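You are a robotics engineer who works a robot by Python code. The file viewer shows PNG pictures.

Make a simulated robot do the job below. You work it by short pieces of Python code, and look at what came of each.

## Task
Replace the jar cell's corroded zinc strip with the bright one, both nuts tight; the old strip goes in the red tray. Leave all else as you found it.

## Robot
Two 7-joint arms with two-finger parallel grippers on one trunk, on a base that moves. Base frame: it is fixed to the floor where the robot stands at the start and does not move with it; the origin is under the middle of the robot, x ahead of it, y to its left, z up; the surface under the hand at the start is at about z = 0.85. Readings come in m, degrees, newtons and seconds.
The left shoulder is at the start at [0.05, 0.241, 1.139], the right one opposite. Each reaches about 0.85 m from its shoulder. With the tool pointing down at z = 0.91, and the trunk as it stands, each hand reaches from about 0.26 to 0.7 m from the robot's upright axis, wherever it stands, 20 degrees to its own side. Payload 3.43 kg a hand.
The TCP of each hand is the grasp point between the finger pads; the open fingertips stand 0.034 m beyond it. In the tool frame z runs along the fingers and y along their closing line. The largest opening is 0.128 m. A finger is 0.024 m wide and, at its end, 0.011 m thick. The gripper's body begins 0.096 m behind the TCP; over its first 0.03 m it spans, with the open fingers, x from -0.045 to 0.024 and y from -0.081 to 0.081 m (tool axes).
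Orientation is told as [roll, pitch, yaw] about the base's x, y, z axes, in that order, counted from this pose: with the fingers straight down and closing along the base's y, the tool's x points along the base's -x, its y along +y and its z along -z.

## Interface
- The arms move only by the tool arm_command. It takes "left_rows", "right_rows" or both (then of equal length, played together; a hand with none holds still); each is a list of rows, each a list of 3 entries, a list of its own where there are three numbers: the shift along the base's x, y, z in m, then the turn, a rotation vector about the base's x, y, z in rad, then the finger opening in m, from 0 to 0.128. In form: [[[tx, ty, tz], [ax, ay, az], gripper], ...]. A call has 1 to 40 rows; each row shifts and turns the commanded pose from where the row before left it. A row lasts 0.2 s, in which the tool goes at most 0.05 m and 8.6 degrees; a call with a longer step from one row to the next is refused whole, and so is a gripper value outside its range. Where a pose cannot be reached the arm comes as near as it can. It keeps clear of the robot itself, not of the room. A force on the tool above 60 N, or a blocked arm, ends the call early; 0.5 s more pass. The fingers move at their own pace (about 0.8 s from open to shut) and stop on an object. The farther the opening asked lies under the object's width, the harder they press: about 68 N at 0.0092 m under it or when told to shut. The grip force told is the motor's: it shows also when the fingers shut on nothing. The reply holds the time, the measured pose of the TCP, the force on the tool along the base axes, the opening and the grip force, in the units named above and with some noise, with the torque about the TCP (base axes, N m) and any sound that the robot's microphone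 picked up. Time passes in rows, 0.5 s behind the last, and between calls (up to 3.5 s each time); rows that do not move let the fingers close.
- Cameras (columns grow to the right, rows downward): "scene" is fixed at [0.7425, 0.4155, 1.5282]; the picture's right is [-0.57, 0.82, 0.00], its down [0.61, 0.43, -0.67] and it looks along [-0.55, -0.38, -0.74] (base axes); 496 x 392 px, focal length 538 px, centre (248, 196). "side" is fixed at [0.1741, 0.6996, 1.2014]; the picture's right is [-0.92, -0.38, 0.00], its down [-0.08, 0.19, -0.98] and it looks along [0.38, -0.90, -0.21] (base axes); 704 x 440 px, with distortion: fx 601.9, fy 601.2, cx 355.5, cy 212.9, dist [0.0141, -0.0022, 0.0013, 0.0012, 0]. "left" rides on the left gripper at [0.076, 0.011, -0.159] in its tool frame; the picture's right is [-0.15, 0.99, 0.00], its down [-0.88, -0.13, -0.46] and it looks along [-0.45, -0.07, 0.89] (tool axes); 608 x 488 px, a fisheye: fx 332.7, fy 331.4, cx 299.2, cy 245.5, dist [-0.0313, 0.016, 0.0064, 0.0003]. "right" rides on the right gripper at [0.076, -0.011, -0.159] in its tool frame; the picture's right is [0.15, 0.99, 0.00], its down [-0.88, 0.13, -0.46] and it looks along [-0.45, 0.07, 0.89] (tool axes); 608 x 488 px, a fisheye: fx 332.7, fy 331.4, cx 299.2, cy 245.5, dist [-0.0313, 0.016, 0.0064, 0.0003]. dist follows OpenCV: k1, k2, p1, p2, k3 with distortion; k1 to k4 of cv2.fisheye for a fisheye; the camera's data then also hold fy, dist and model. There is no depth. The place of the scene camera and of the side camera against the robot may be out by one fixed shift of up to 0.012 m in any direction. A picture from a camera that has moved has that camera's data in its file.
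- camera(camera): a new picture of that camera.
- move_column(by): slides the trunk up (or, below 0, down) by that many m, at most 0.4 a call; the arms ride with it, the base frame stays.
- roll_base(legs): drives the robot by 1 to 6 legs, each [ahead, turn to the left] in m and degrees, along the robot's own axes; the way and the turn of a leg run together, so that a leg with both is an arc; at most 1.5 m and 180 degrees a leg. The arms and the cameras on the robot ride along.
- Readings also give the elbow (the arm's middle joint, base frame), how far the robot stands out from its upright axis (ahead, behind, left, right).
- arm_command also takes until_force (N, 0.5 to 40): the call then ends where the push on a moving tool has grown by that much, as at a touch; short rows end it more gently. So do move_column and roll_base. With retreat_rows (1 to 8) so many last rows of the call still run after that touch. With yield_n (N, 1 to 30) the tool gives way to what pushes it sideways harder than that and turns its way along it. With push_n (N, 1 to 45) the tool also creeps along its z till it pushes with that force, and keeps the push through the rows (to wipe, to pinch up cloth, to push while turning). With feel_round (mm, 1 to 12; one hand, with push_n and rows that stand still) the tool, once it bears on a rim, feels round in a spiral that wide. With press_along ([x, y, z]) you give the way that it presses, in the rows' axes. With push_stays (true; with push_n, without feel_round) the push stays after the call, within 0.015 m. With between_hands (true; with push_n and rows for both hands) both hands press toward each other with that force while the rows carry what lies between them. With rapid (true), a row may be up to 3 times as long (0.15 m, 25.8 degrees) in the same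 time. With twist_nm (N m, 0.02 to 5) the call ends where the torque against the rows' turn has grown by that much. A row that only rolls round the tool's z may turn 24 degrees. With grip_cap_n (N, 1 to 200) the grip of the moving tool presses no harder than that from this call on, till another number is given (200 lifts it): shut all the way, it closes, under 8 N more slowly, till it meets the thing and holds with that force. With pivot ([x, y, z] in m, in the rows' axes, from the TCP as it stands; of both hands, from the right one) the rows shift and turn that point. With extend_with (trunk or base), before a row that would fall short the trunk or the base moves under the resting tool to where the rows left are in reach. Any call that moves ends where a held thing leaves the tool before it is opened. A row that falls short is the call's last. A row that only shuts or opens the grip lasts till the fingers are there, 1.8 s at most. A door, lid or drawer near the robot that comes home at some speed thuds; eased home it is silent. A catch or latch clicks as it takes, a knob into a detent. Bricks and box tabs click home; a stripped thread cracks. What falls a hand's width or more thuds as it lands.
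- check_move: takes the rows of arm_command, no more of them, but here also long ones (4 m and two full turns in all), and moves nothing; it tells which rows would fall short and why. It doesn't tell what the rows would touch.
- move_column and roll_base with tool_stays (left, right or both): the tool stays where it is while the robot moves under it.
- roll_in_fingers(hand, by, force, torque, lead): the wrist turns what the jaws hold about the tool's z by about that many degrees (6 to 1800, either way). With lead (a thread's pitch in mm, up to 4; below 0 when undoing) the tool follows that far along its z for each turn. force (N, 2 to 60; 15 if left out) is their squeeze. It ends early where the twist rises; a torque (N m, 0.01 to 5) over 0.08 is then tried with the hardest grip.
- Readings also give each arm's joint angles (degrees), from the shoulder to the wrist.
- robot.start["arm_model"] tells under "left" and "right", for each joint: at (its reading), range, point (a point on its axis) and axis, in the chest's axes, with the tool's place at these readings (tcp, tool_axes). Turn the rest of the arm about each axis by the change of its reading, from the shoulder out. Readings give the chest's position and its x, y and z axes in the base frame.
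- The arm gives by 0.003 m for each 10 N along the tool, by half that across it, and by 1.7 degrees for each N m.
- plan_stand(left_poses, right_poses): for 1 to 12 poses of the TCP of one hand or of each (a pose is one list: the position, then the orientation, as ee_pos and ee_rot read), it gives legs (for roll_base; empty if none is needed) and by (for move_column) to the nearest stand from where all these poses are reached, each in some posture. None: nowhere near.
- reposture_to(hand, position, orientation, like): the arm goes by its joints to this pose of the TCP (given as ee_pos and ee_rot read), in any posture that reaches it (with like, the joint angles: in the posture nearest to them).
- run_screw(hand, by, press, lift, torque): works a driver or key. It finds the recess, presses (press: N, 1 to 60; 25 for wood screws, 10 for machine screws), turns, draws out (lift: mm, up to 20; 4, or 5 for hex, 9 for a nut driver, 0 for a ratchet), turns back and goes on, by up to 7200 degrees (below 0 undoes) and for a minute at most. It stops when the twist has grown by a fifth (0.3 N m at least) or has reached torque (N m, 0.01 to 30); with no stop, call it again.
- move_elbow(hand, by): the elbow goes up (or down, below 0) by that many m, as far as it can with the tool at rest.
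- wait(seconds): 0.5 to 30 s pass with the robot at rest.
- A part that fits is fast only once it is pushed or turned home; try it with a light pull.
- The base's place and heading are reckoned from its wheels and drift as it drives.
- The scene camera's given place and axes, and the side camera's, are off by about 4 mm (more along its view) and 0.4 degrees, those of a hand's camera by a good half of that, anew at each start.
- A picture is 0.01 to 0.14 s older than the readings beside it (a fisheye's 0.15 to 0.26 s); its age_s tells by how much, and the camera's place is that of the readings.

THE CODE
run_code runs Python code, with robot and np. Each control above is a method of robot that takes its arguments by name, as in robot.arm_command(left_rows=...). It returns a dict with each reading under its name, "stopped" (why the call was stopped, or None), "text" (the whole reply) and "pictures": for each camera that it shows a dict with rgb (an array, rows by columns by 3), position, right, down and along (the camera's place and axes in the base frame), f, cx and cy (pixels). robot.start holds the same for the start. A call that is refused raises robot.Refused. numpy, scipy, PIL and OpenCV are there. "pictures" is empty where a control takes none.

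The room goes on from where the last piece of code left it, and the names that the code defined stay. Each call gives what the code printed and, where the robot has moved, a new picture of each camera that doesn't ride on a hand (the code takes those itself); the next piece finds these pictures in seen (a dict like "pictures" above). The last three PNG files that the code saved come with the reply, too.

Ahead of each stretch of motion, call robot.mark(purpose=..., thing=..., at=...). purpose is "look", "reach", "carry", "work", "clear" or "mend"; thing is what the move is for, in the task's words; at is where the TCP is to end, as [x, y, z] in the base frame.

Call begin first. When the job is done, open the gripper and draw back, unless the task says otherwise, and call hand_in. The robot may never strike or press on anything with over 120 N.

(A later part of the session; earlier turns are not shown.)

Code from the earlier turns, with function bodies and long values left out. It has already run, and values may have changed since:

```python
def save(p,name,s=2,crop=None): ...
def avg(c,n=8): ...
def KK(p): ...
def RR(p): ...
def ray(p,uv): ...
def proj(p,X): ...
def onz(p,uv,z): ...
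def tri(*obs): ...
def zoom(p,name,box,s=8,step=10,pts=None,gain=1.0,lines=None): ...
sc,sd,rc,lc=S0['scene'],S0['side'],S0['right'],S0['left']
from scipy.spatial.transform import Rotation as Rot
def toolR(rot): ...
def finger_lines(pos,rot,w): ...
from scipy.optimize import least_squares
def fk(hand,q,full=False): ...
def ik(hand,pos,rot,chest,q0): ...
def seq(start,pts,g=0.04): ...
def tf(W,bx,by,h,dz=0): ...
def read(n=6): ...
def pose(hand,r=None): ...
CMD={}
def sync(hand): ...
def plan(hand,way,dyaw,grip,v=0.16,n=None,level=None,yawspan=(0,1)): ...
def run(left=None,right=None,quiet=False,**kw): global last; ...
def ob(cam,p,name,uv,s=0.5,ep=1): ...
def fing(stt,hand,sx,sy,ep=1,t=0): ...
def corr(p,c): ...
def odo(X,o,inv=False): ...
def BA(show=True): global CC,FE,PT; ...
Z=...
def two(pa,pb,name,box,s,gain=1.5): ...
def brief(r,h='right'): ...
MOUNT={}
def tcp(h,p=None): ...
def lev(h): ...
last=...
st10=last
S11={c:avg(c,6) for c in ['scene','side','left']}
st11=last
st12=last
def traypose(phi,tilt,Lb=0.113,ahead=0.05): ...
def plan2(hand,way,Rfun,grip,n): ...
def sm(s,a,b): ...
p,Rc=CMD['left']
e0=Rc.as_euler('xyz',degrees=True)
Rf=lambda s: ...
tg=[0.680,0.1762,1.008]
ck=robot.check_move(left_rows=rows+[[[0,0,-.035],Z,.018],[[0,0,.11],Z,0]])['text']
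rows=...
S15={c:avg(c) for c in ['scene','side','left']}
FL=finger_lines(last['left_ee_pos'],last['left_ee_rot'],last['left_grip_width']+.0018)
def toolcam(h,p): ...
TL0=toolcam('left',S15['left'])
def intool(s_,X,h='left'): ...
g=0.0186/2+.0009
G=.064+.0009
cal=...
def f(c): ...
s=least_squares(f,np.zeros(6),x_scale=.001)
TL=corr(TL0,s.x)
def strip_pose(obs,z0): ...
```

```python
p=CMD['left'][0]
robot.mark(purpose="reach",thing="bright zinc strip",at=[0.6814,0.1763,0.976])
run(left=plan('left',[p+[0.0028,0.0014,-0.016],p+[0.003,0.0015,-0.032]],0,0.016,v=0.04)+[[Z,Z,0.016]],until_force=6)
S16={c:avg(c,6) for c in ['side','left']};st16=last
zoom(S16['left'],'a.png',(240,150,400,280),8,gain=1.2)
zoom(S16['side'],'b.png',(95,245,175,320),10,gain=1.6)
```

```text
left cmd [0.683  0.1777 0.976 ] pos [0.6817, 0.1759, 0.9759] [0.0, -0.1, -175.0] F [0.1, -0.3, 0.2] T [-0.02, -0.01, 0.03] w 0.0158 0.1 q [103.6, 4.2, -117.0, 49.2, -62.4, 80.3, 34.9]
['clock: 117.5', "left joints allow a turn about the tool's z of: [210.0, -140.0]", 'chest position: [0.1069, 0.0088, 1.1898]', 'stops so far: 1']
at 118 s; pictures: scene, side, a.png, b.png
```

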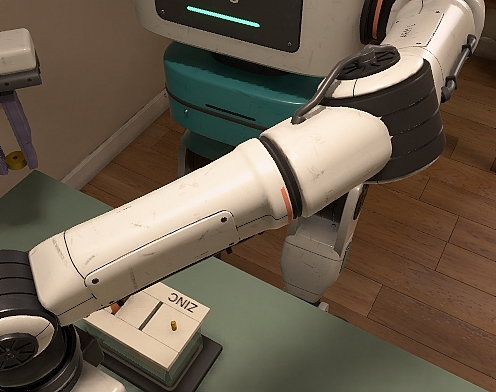

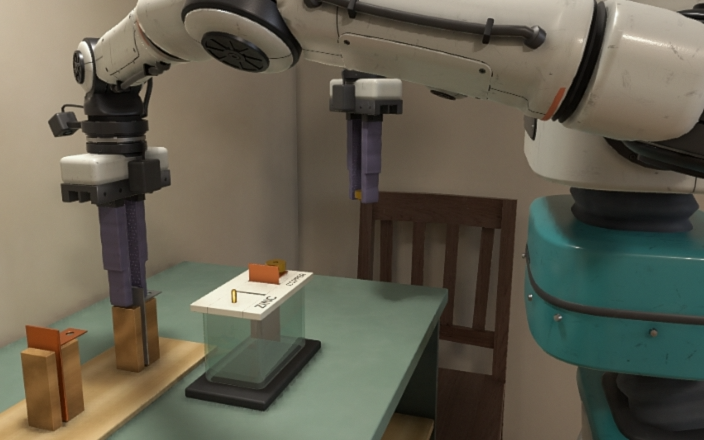

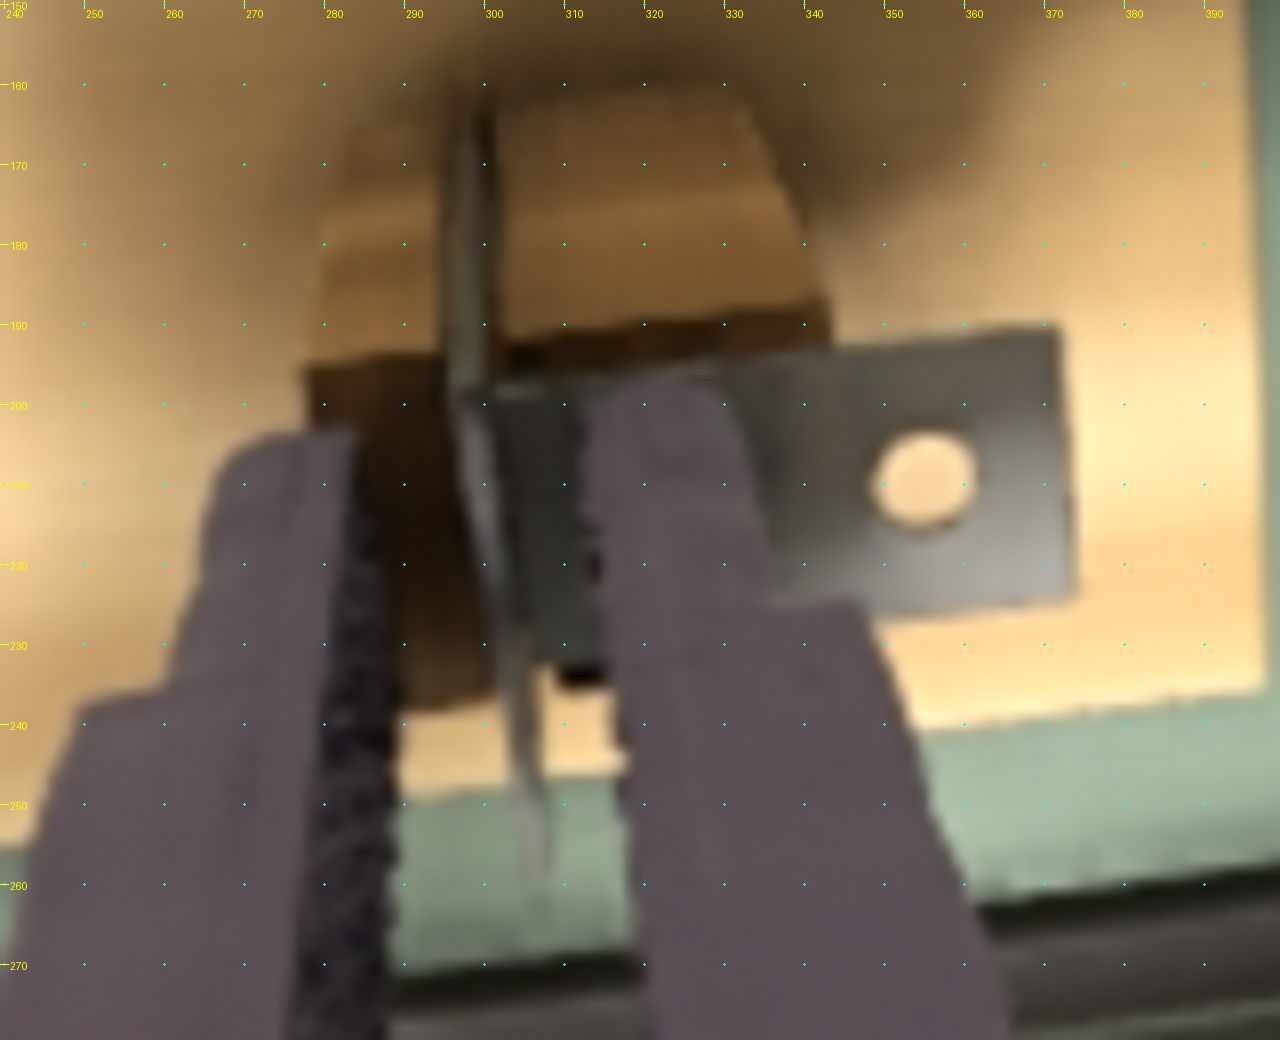

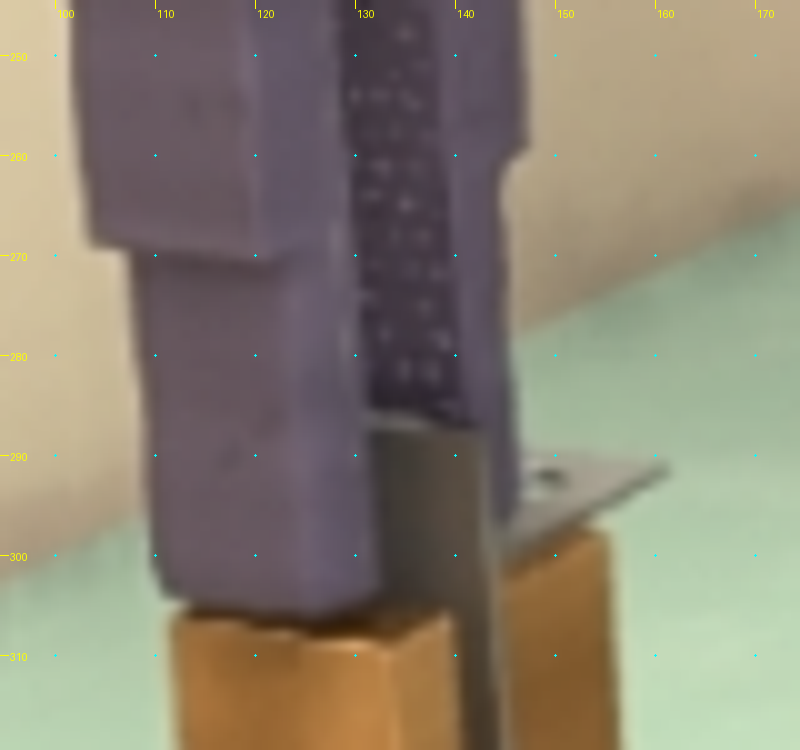

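```python
run(left=[[Z,Z,0.0]]*2,grip_cap_n=45)
robot.mark(purpose="carry",thing="bright zinc strip",at=[0.541,0.134,1.081])
p=CMD['left'][0]
run(left=plan('left',[p+[0,0,0.088]],0,0.0,v=0.03),until_force=6)
S17={c:avg(c,6) for c in ['side','left']};st17=last
zoom(S17['left'],'a.png',(240,130,400,260),7,gain=1.2)
zoom(S17['side'],'b.png',(85,190,185,320),8,gain=1.5)
```

```text
left cmd [0.683  0.1777 0.976 ] pos [0.6826, 0.1763, 0.977] [0.0, -0.1, -175.0] F [0.0, 0.0, -0.1] T [0.03, 0.0, 0.01] w 0.0005 66.6 q [103.6, 4.2, -117.0, 49.2, -62.3, 80.4, 34.9]
['clock: 118.5', "left joints allow a turn about the tool's z of: [210.0, -140.0]", 'chest position: [0.1069, 0.0088, 1.1898]', 'stops so far: 1']
left cmd [0.683  0.1777 1.064 ] pos [0.6828, 0.1776, 1.0643] [0.0, -0.1, -175.0] F [0.3, -0.5, -1.2] T [-0.02, 0.02, -0.01] w 0.0005 66.6 q [111.2, 2.2, -116.0, 43.3, -57.4, 89.5, 31.6]
['clock: 122.8', "left joints allow a turn about the tool's z of: [200.0, -150.0]", 'chest position: [0.1068, 0.0096, 1.1873]', 'stops so far: 1']
at 123 s; pictures: scene, side, a.png, b.png
```

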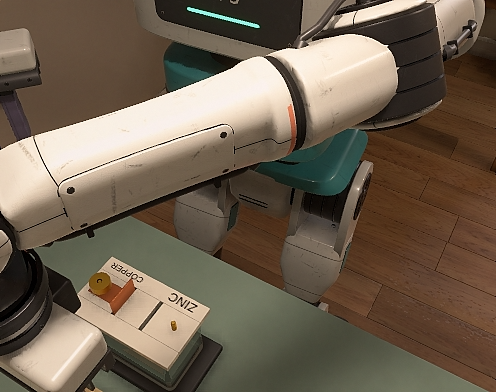

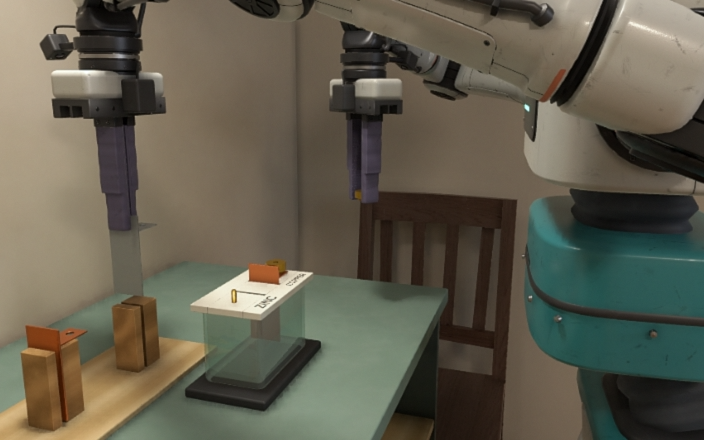

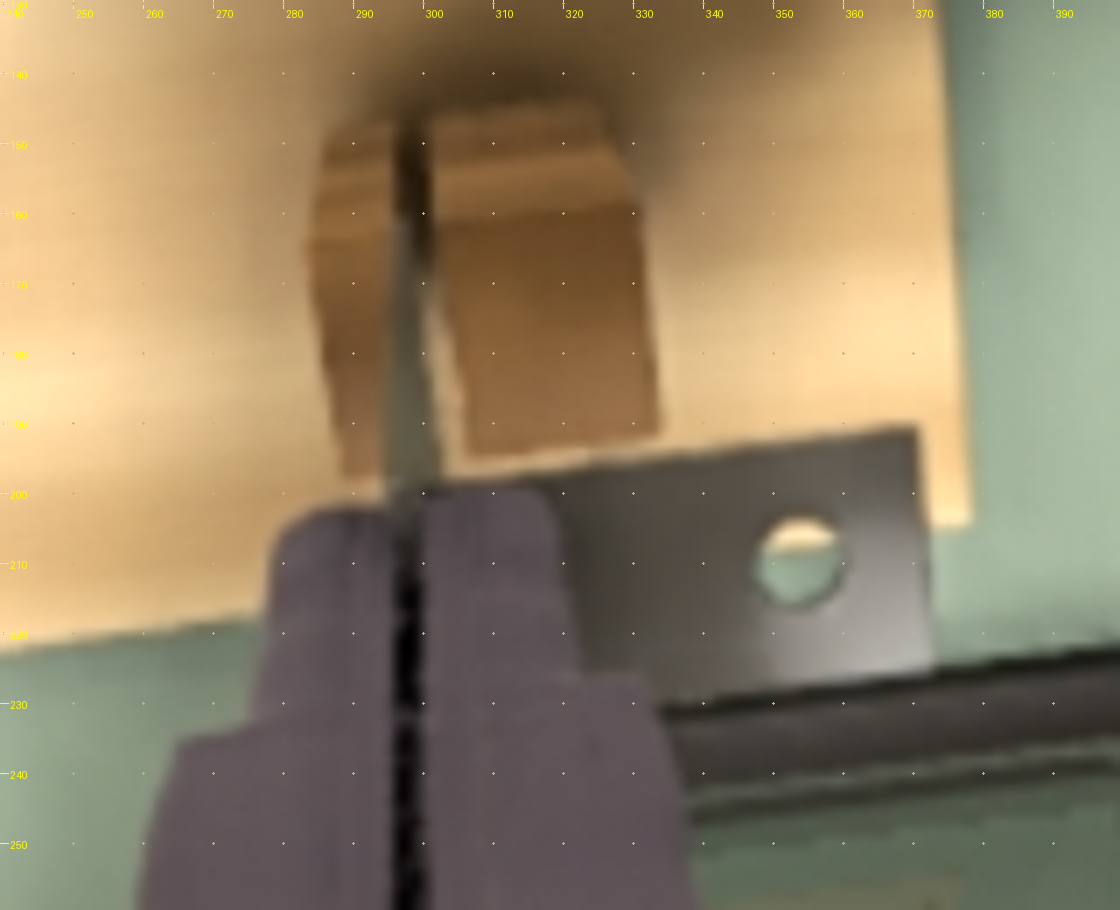

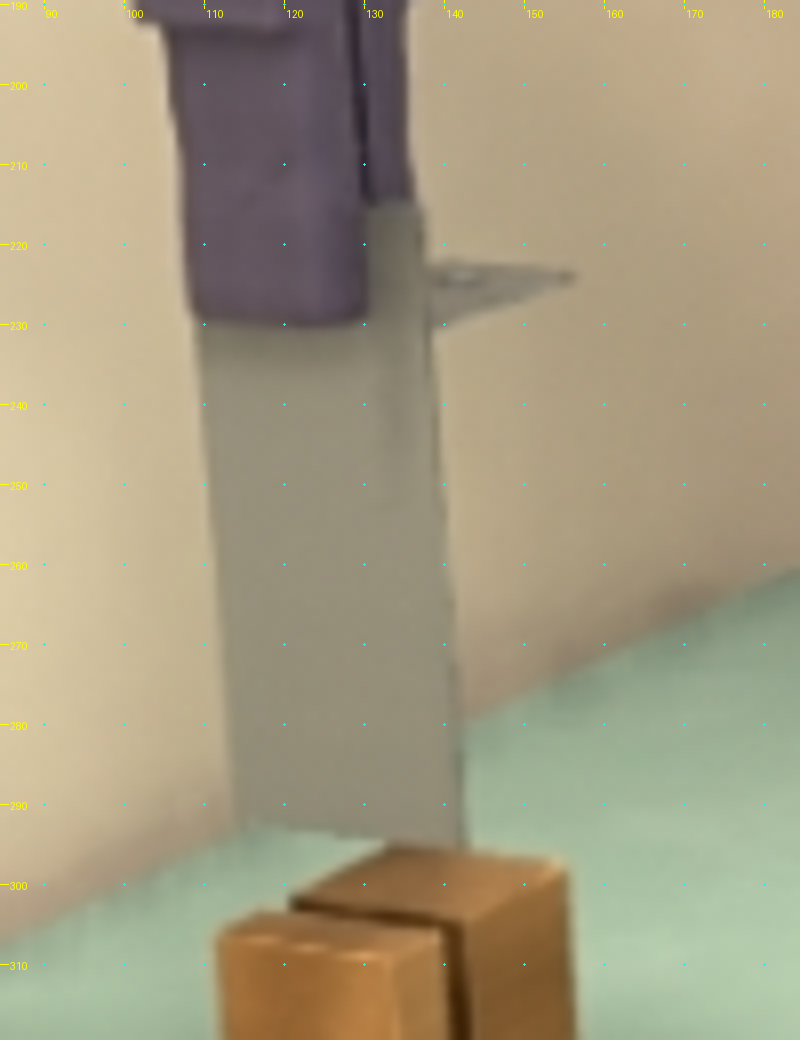

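```python
rows=plan('left',[[0.66,0.171,1.097],[0.61,0.155,1.105],[0.55,0.1365,1.098],[0.5412,0.1343,1.081]],-180,0.0,n=26,yawspan=(0,0.93))+[[Z,Z,0.0]]*2
print(max(np.degrees(np.linalg.norm(q[1])) for q in rows))
ck=robot.check_move(left_rows=rows)['text'];print(ck)
if ck.startswith('every'):
    run(left=rows)
    S18={c:avg(c,8) for c in ['scene','side','left']};st18=last
    zoom(S18['left'],'a.png',(260,135,380,235),10,gain=1.2)
    zoom(S18['side'],'b.png',(220,262,280,307),18,step=5,gain=1.2)
    zoom(S18['scene'],'c.png',(125,285,185,340),18,step=5,gain=1.2)
```

```text
8.271298593879264
every row is in reach
left cmd [0.5412 0.1343 1.081 ] pos [0.5413, 0.1332, 1.0813] [0.0, 0.2, 5.2] F [0.5, -0.2, -0.5] T [-0.02, -0.02, -0.03] w 0.0005 66.8 q [110.8, 19.7, -93.9, 90.0, -70.3, 93.1, -114.1]
['clock: 128.4', "left joints allow a turn about the tool's z of: [60.0, -310.0]", 'chest position: [0.1061, 0.0096, 1.1886]', 'stops so far: 1']
at 128 s; pictures: scene, side, a.png, b.png, c.png
```

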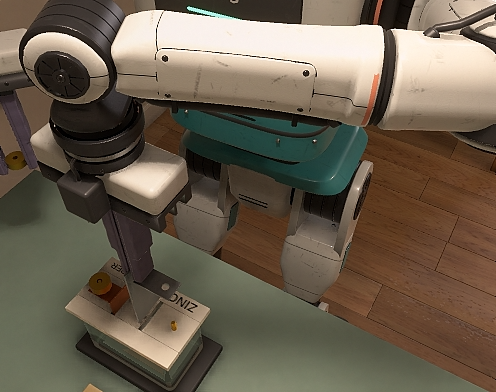

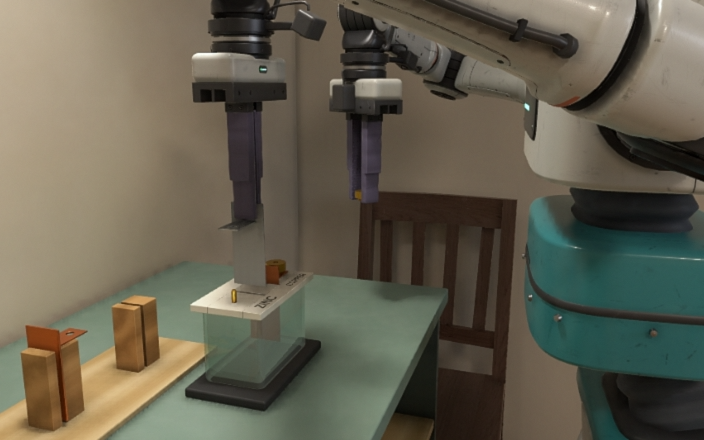

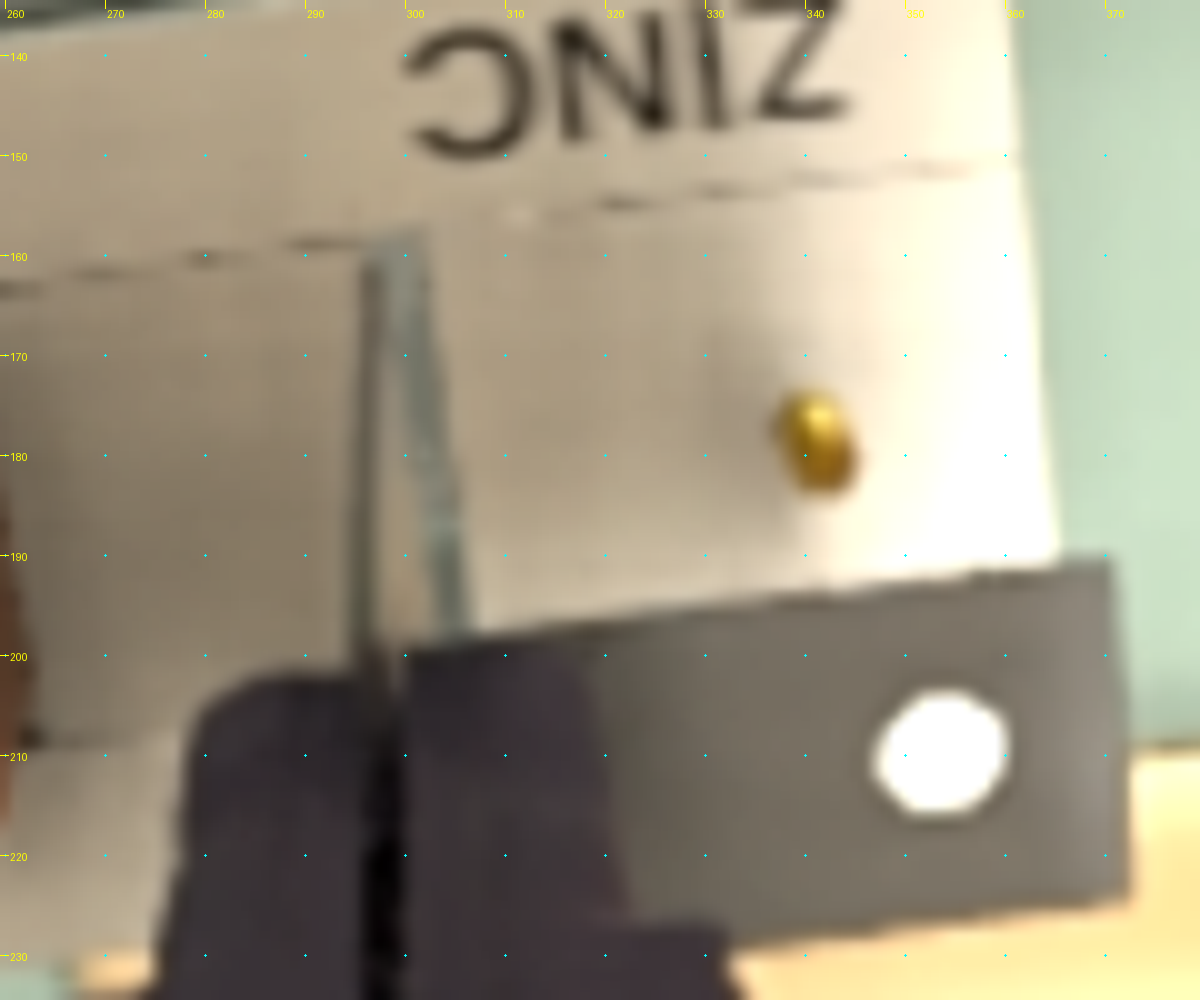

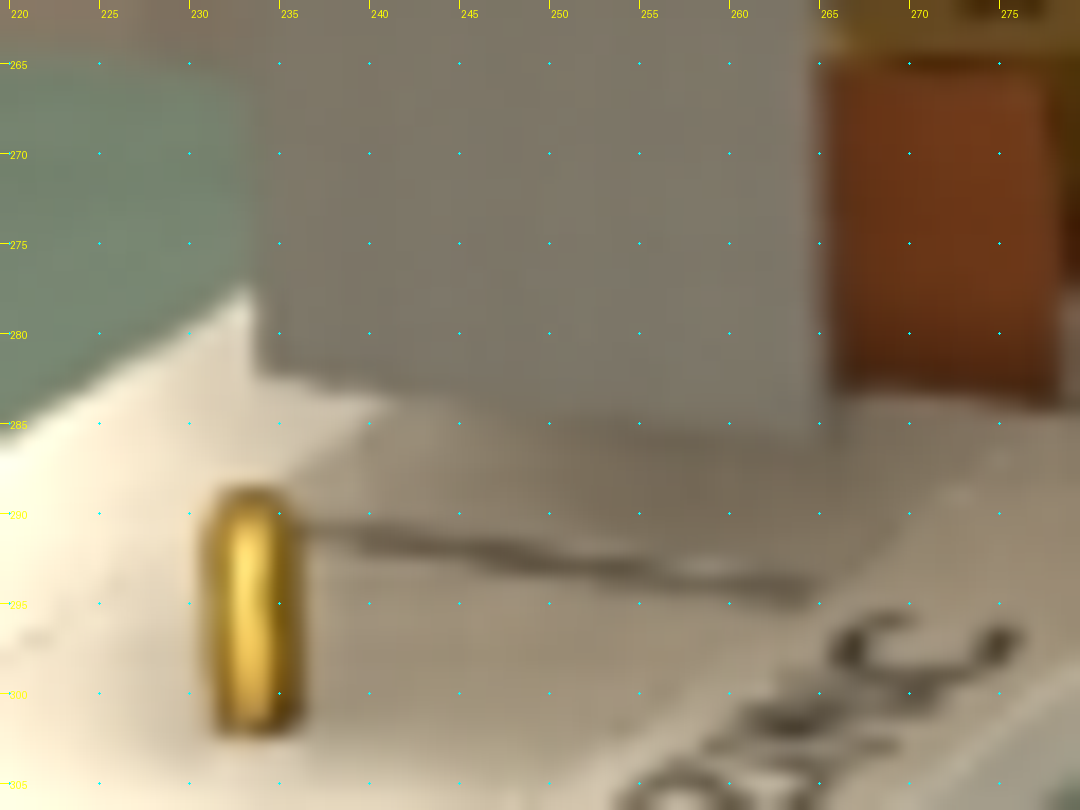

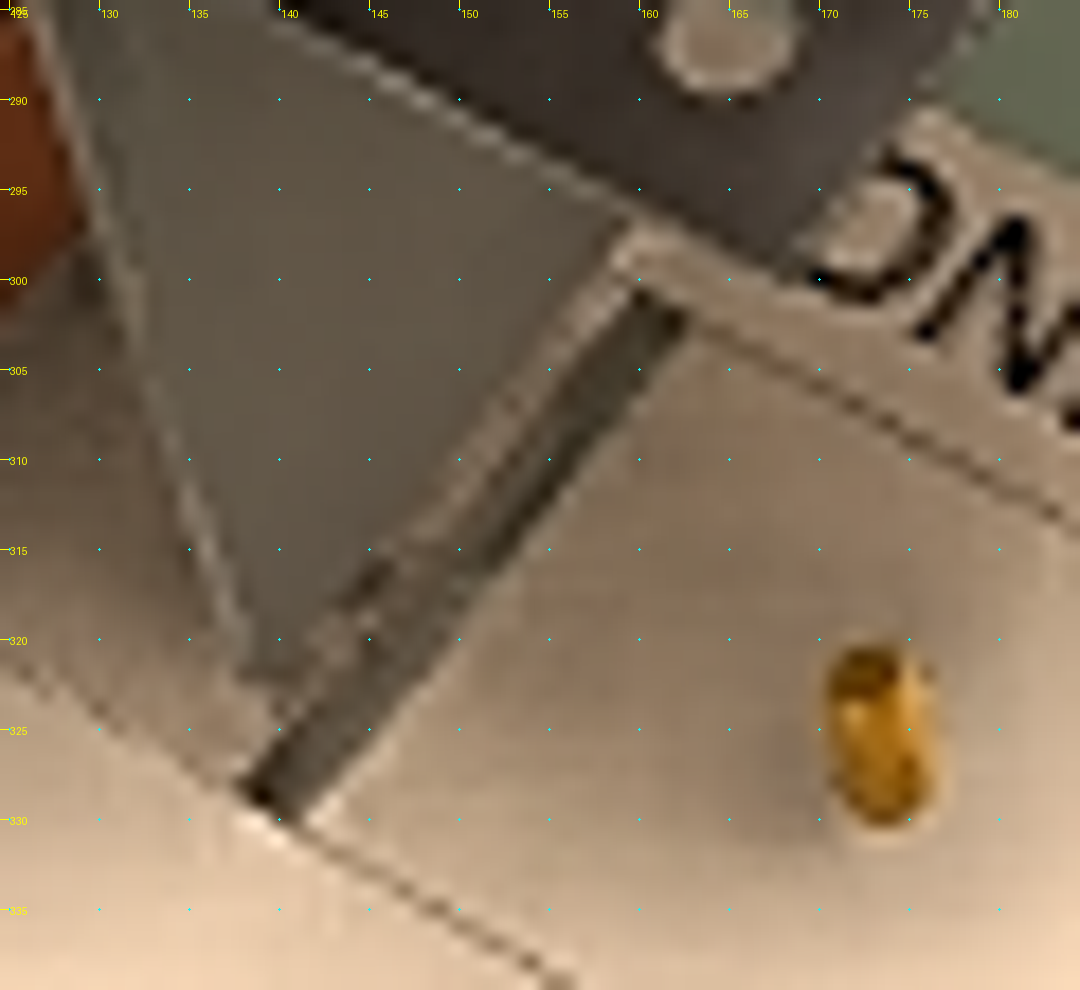

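```python
scc,sdc=corr(sc,CC['scene']),corr(sd,CC['side'])
sl=np.array([onz(scc,uv,0.9563) for uv in [(159.7,300.1),(163,302),(137.5,328.3),(141,330.4)]]);print(sl,sl.mean(0))
print('near',tri((scc,(159.3,296.5)),(sdc,(264.9,286))),'far',tri((scc,(138.8,322.7)),(sdc,(233.5,282.2))))
print('side rays', [ (lambda o,d:o+d*(y-o[1])/d[1])(*ray(sdc,uv)) for uv,y in [((265.5,286),0.1302),((233.5,282.2),0.1352),((264.9,294.3),0.1305)]])
print('tool: strip',onz(TL,(297,160.3),0.1145),'slot',onz(TL,(299.4,158),0.1245),onz(TL,(304.6,198),0.1245),'post',onz(TL,(340.3,176.6),0.1245),onz(TL,(342,181.3),0.1095))
print('hole',onz(TL,(353.7,209.8),0.0385),'old ref post',onz(TL,(353.8,212.3),0.0383),onz(TL,(357,222),0.0235))
```

```text
[[0.5195 0.1301 0.9563]
 [0.5192 0.1351 0.9563]
 [0.5626 0.1341 0.9563]
 [0.5623 0.1392 0.9563]] [0.5409 0.1346 0.9563]
near (array([0.52  , 0.1316, 0.9661]), [0.00018430095348956194, 0.0001843009534897929]) far (array([0.5599, 0.1357, 0.9664]), [0.0003261543378415773, 0.0003261543378416592])
side rays [array([0.5202, 0.1302, 0.9655]), array([0.5606, 0.1352, 0.9659]), array([0.521 , 0.1305, 0.9553])]
tool: strip [0.0207 0.0001 0.1145] slot [0.0203 0.002  0.1245] [-0.0167  0.0013  0.1245] post [-0.0011  0.0351  0.1245] [-0.0011  0.0348  0.1095]
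hole [0.0002 0.0341 0.0385] old ref post [-0.0014  0.034   0.0383] [-0.0018  0.0337  0.0235]
at 128 s; pictures: none, as the robot has not moved
```

```python
robot.mark(purpose="carry",thing="bright zinc strip into the zinc slot",at=[0.5424,0.1346,0.996])
p=CMD['left'][0]
run(left=plan('left',[p+[0.0013,0.0014,-0.006]],-0.3,0.0,n=3),until_force=3)
S19={c:avg(c,8) for c in ['scene','side','left']};st19=last
zoom(S19['left'],'a.png',(260,135,380,235),10,gain=1.2)
zoom(S19['side'],'b.png',(220,262,280,307),18,step=5,gain=1.2)
zoom(S19['scene'],'c.png',(125,285,185,340),18,step=5,gain=1.2)
```

```text
left cmd [0.5425 0.1357 1.075 ] pos [0.5407, 0.1349, 1.0746] [-0.3, 0.2, 4.7] F [-0.1, 0.1, -0.9] T [0.02, 0.03, 0.0] w 0.0005 66.2 q [110.1, 20.0, -94.2, 90.4, -70.8, 92.6, -114.6]
['clock: 129.5', "left joints allow a turn about the tool's z of: [60.0, -310.0]", 'chest position: [0.106, 0.0097, 1.1886]', 'stops so far: 1']
at 130 s; pictures: scene, side, a.png, b.png, c.png
```

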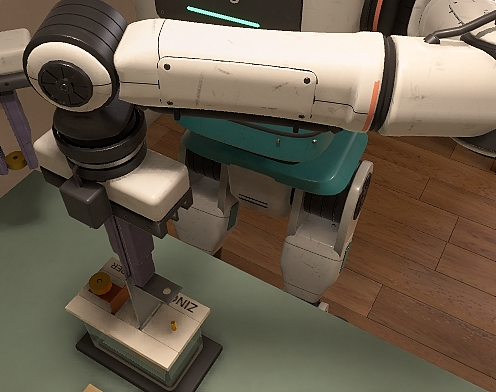

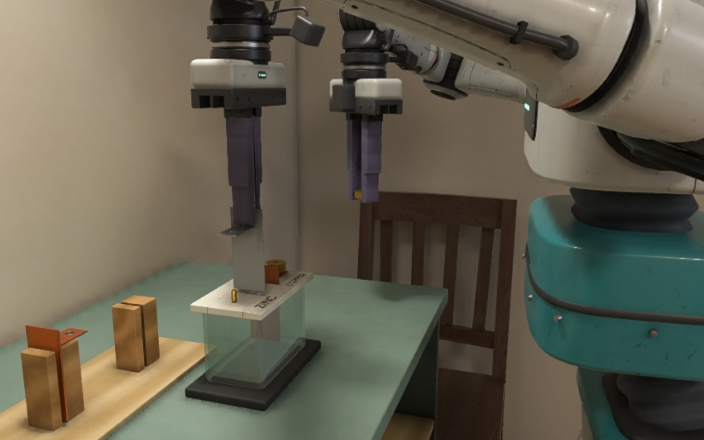

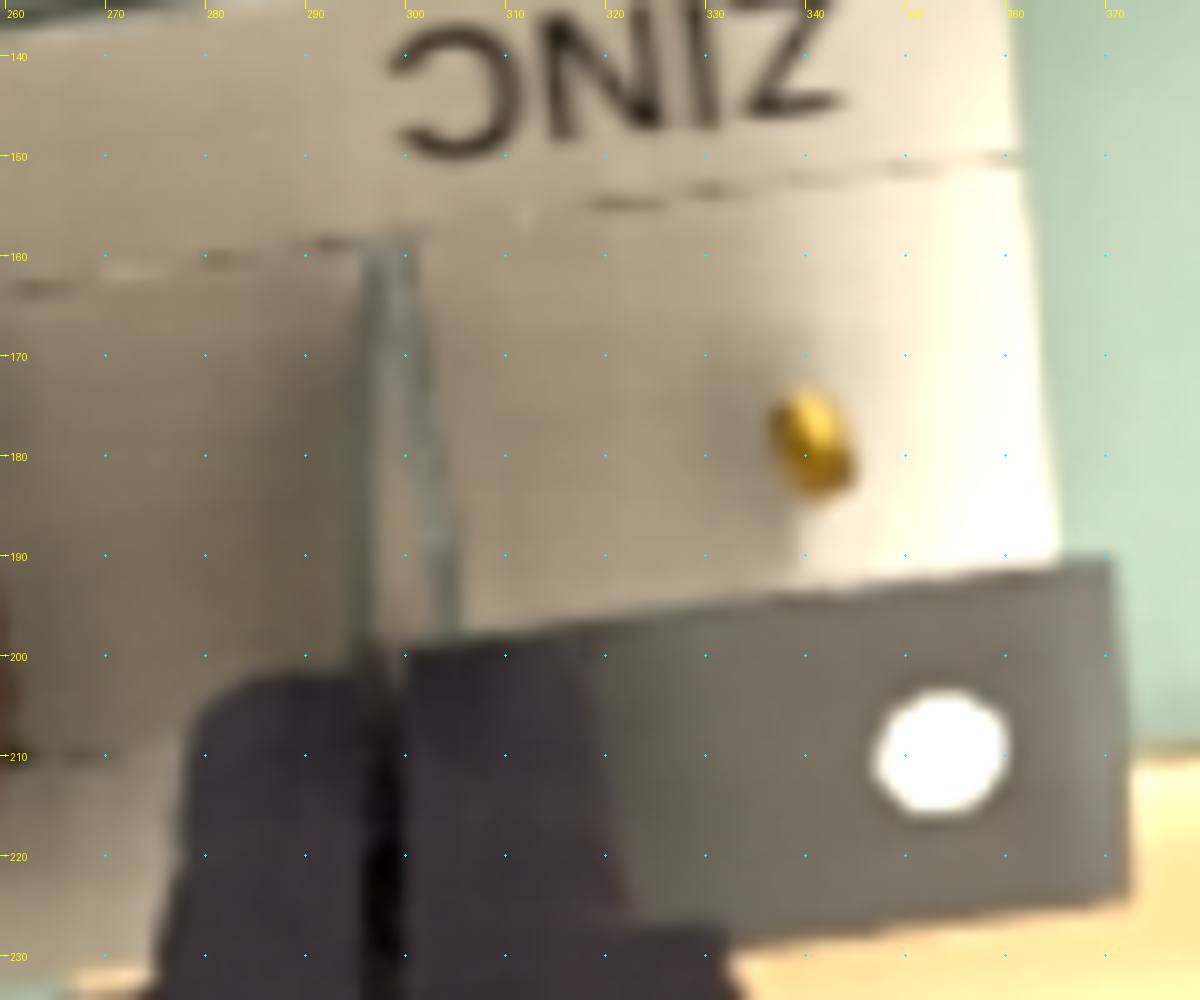

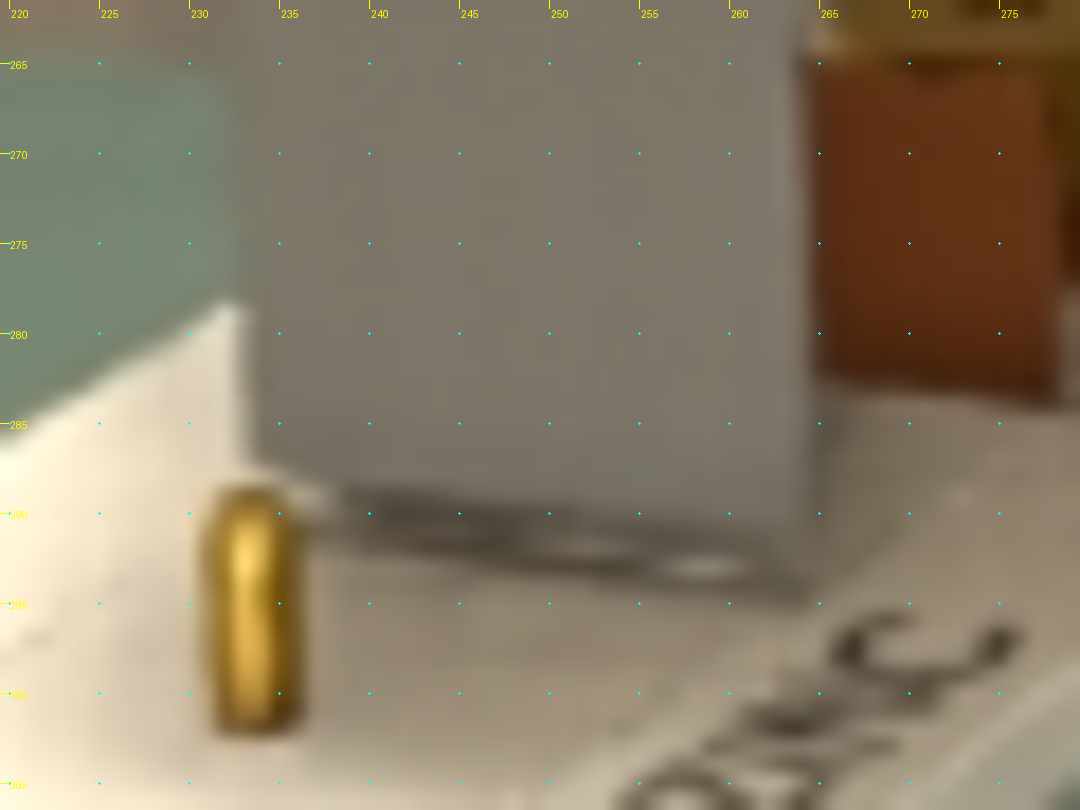

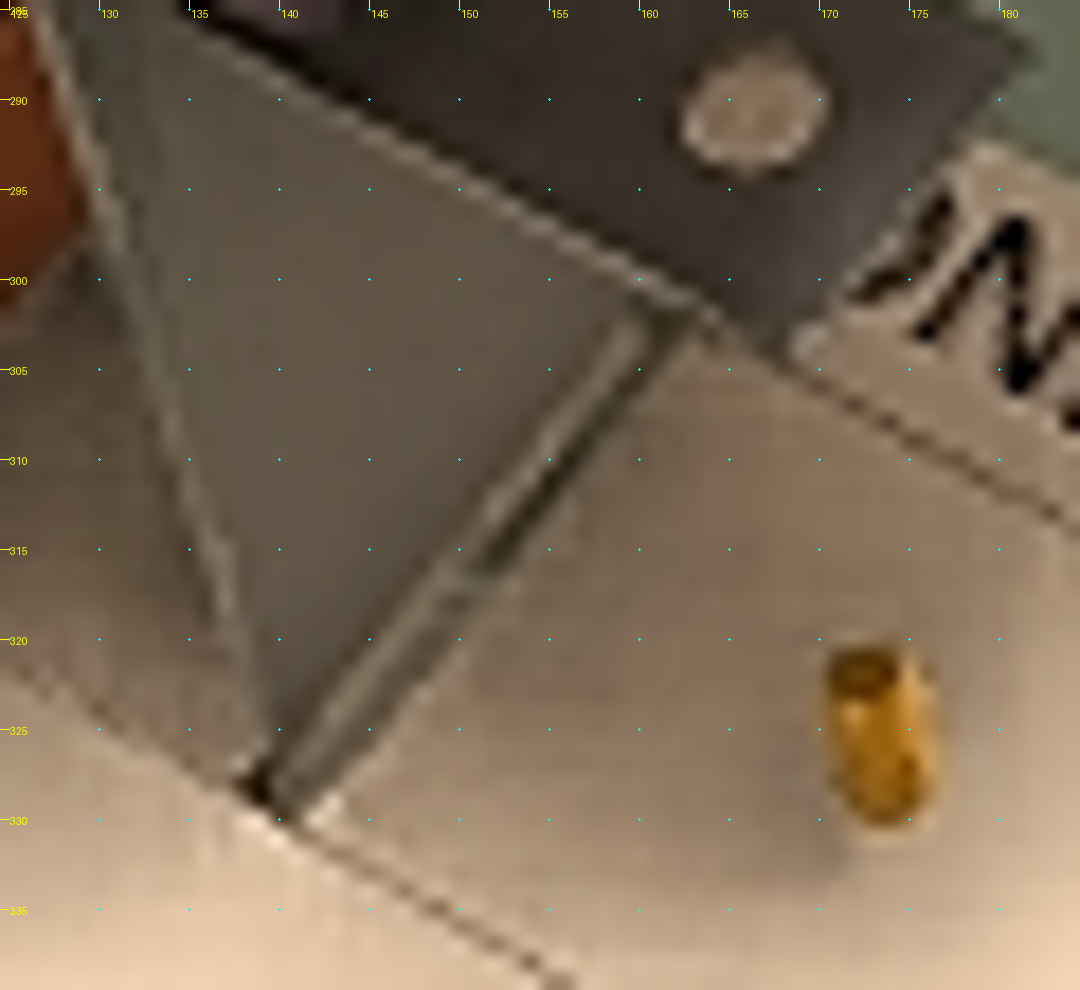

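```python
p=CMD['left'][0]
rows=[[[0.0006,0.0006,-0.001],Z,0.0]]+[[[0,0,-0.002],Z,0.0]]*3+[[[-0.00004,-0.00006,-0.0048],Z,0.0]]*11+[[[0,0,-0.002],Z,0.0]]
run(left=rows,until_force=3)
S20={c:avg(c,8) for c in ['scene','side','left']};st20=last
zoom(S20['left'],'a.png',(270,160,390,240),10,gain=1.2)
zoom(S20['side'],'b.png',(210,262,280,312),15,step=5,gain=1.2)
zoom(S20['scene'],'c.png',(130,290,195,345),16,step=5,gain=1.2)
```

```text
left cmd [0.5427 0.1356 1.0132] pos [0.5426, 0.1336, 1.0138] [-0.3, 0.2, 4.7] F [-0.2, 0.8, -0.3] T [0.01, 0.0, -0.01] w 0.0005 66.4 q [104.9, 20.5, -98.1, 93.5, -76.0, 86.4, -113.1]
['clock: 133.1', "left joints allow a turn about the tool's z of: [60.0, -310.0]", 'chest position: [0.1061, 0.0096, 1.1885]', 'stops so far: 1']
at 133 s; pictures: scene, side, a.png, b.png, c.png
```

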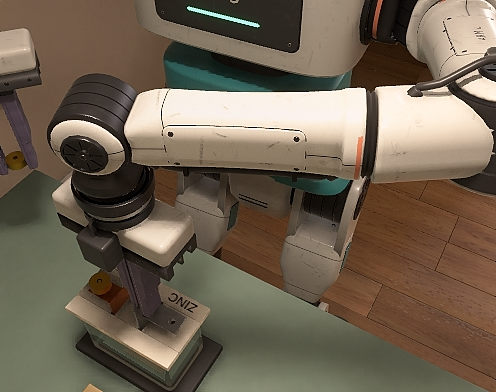

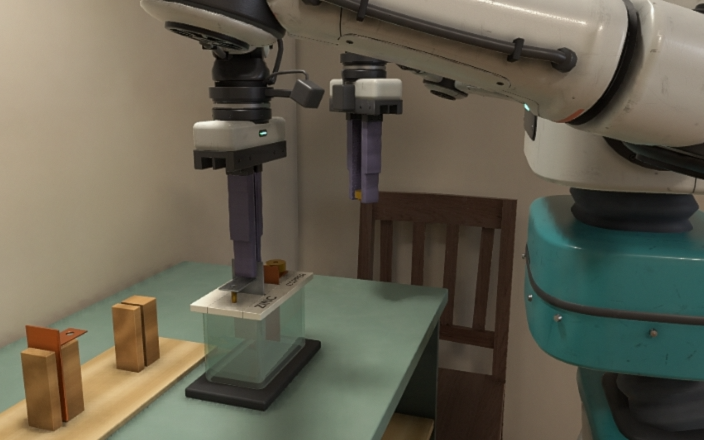

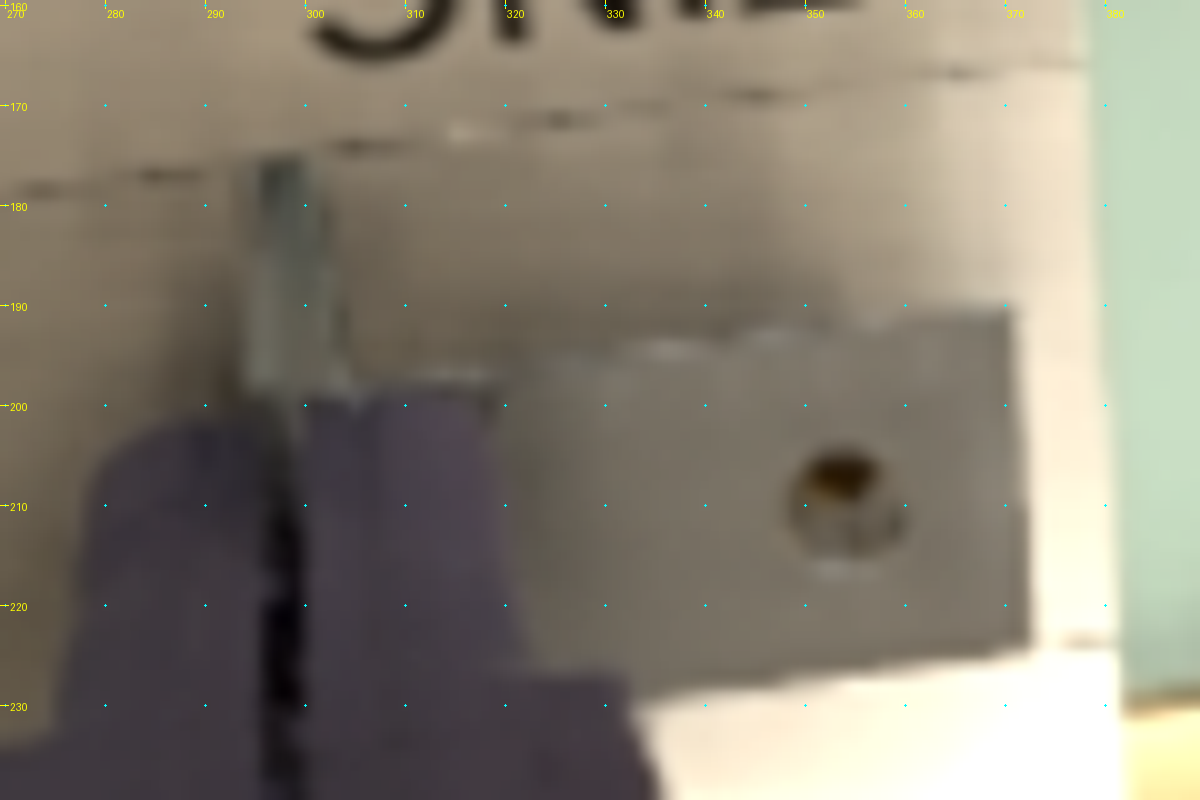

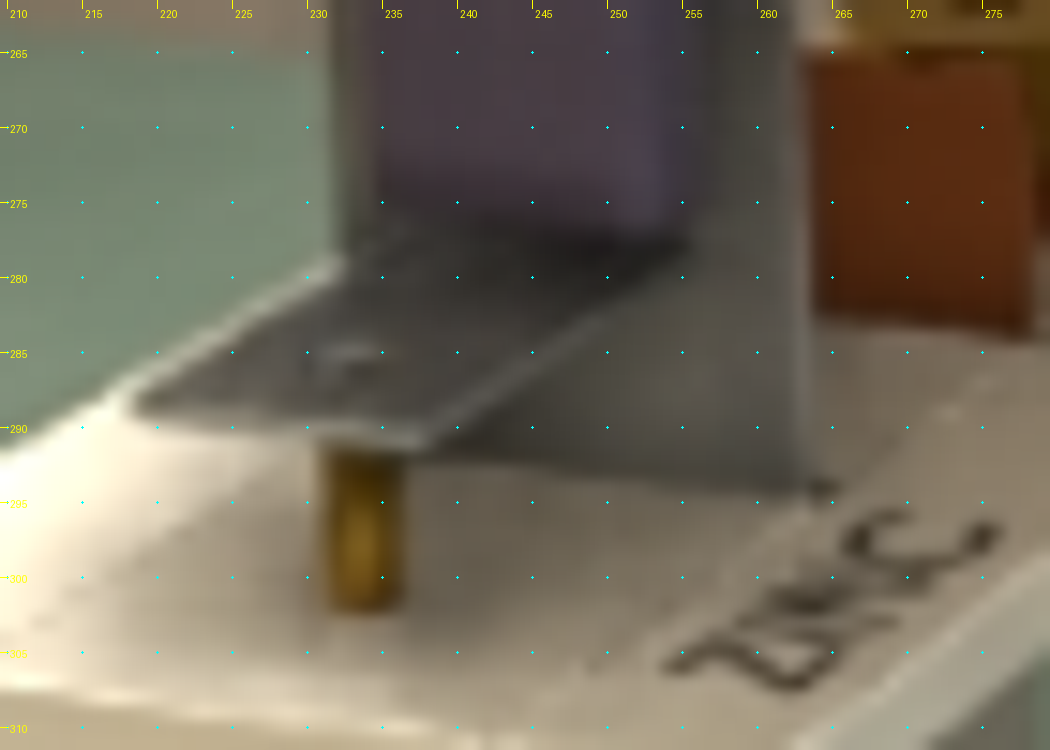

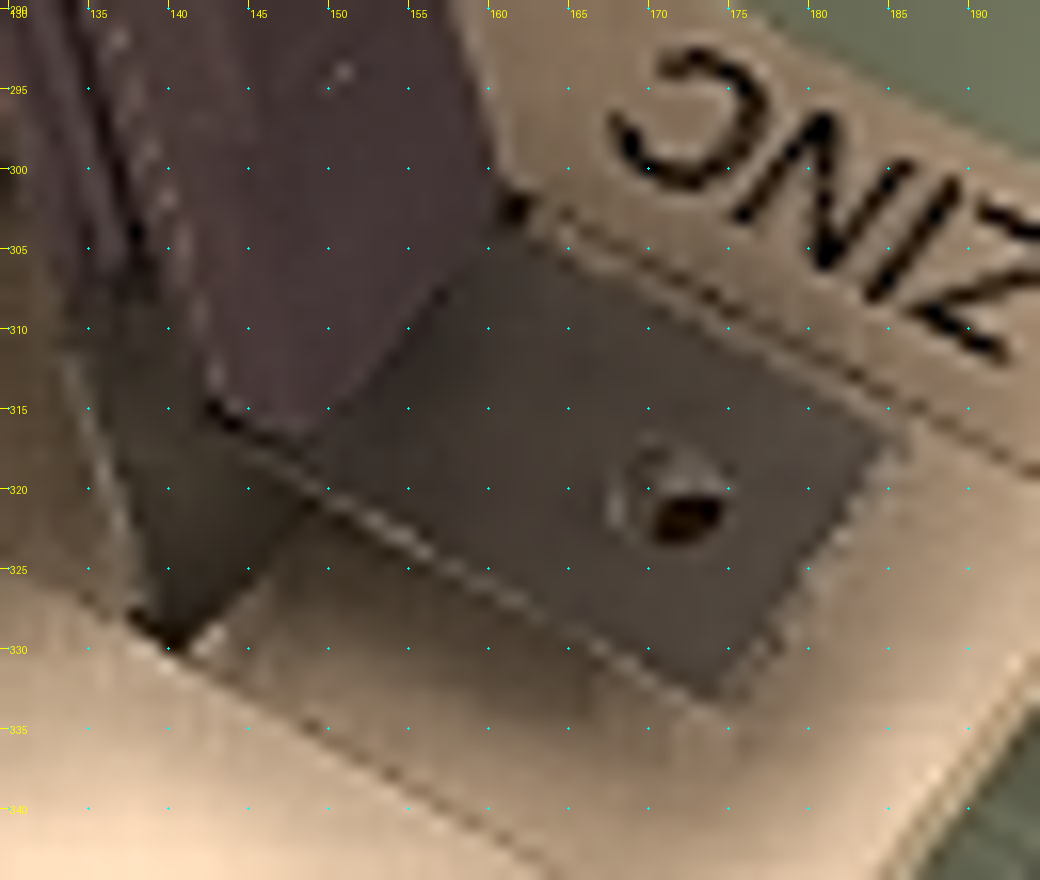

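```python
rows=[[[-0.0004,0,-0.0015],Z,0.0]]+[[[0,0,-0.0025],Z,0.0]]*5+[[[0,0,-0.001],Z,0.0]]*7
run(left=rows,until_force=3)
S21={c:avg(c,8) for c in ['scene','side','left']};st21=last
zoom(S21['left'],'a.png',(270,160,390,240),10,gain=1.2)
two(S11['side'],S21['side'],'b.png',(210,262,280,312),10,gain=1.2)
zoom(S21['scene'],'c.png',(130,290,195,345),14,step=5,gain=1.2)
```

```text
left cmd [0.5423 0.1356 0.9922] pos [0.5419, 0.1345, 0.9967] [-0.2, 0.2, 4.7] F [-0.2, -0.3, 0.0] T [0.03, -0.01, -0.05] w 0.0005 66.6 q [103.3, 20.4, -99.0, 94.1, -77.6, 85.0, -112.6]
['clock: 136.1', "left joints allow a turn about the tool's z of: [60.0, -310.0]", 'chest position: [0.106, 0.0096, 1.1885]', 'stops so far: 1', "stopped in row 13 (left hand): the force on the tool changed by as much as was asked; the commanded pose now lies on the row's line, as far along as the tool got"]
at 136 s; pictures: scene, side, a.png, b.png, c.png
```

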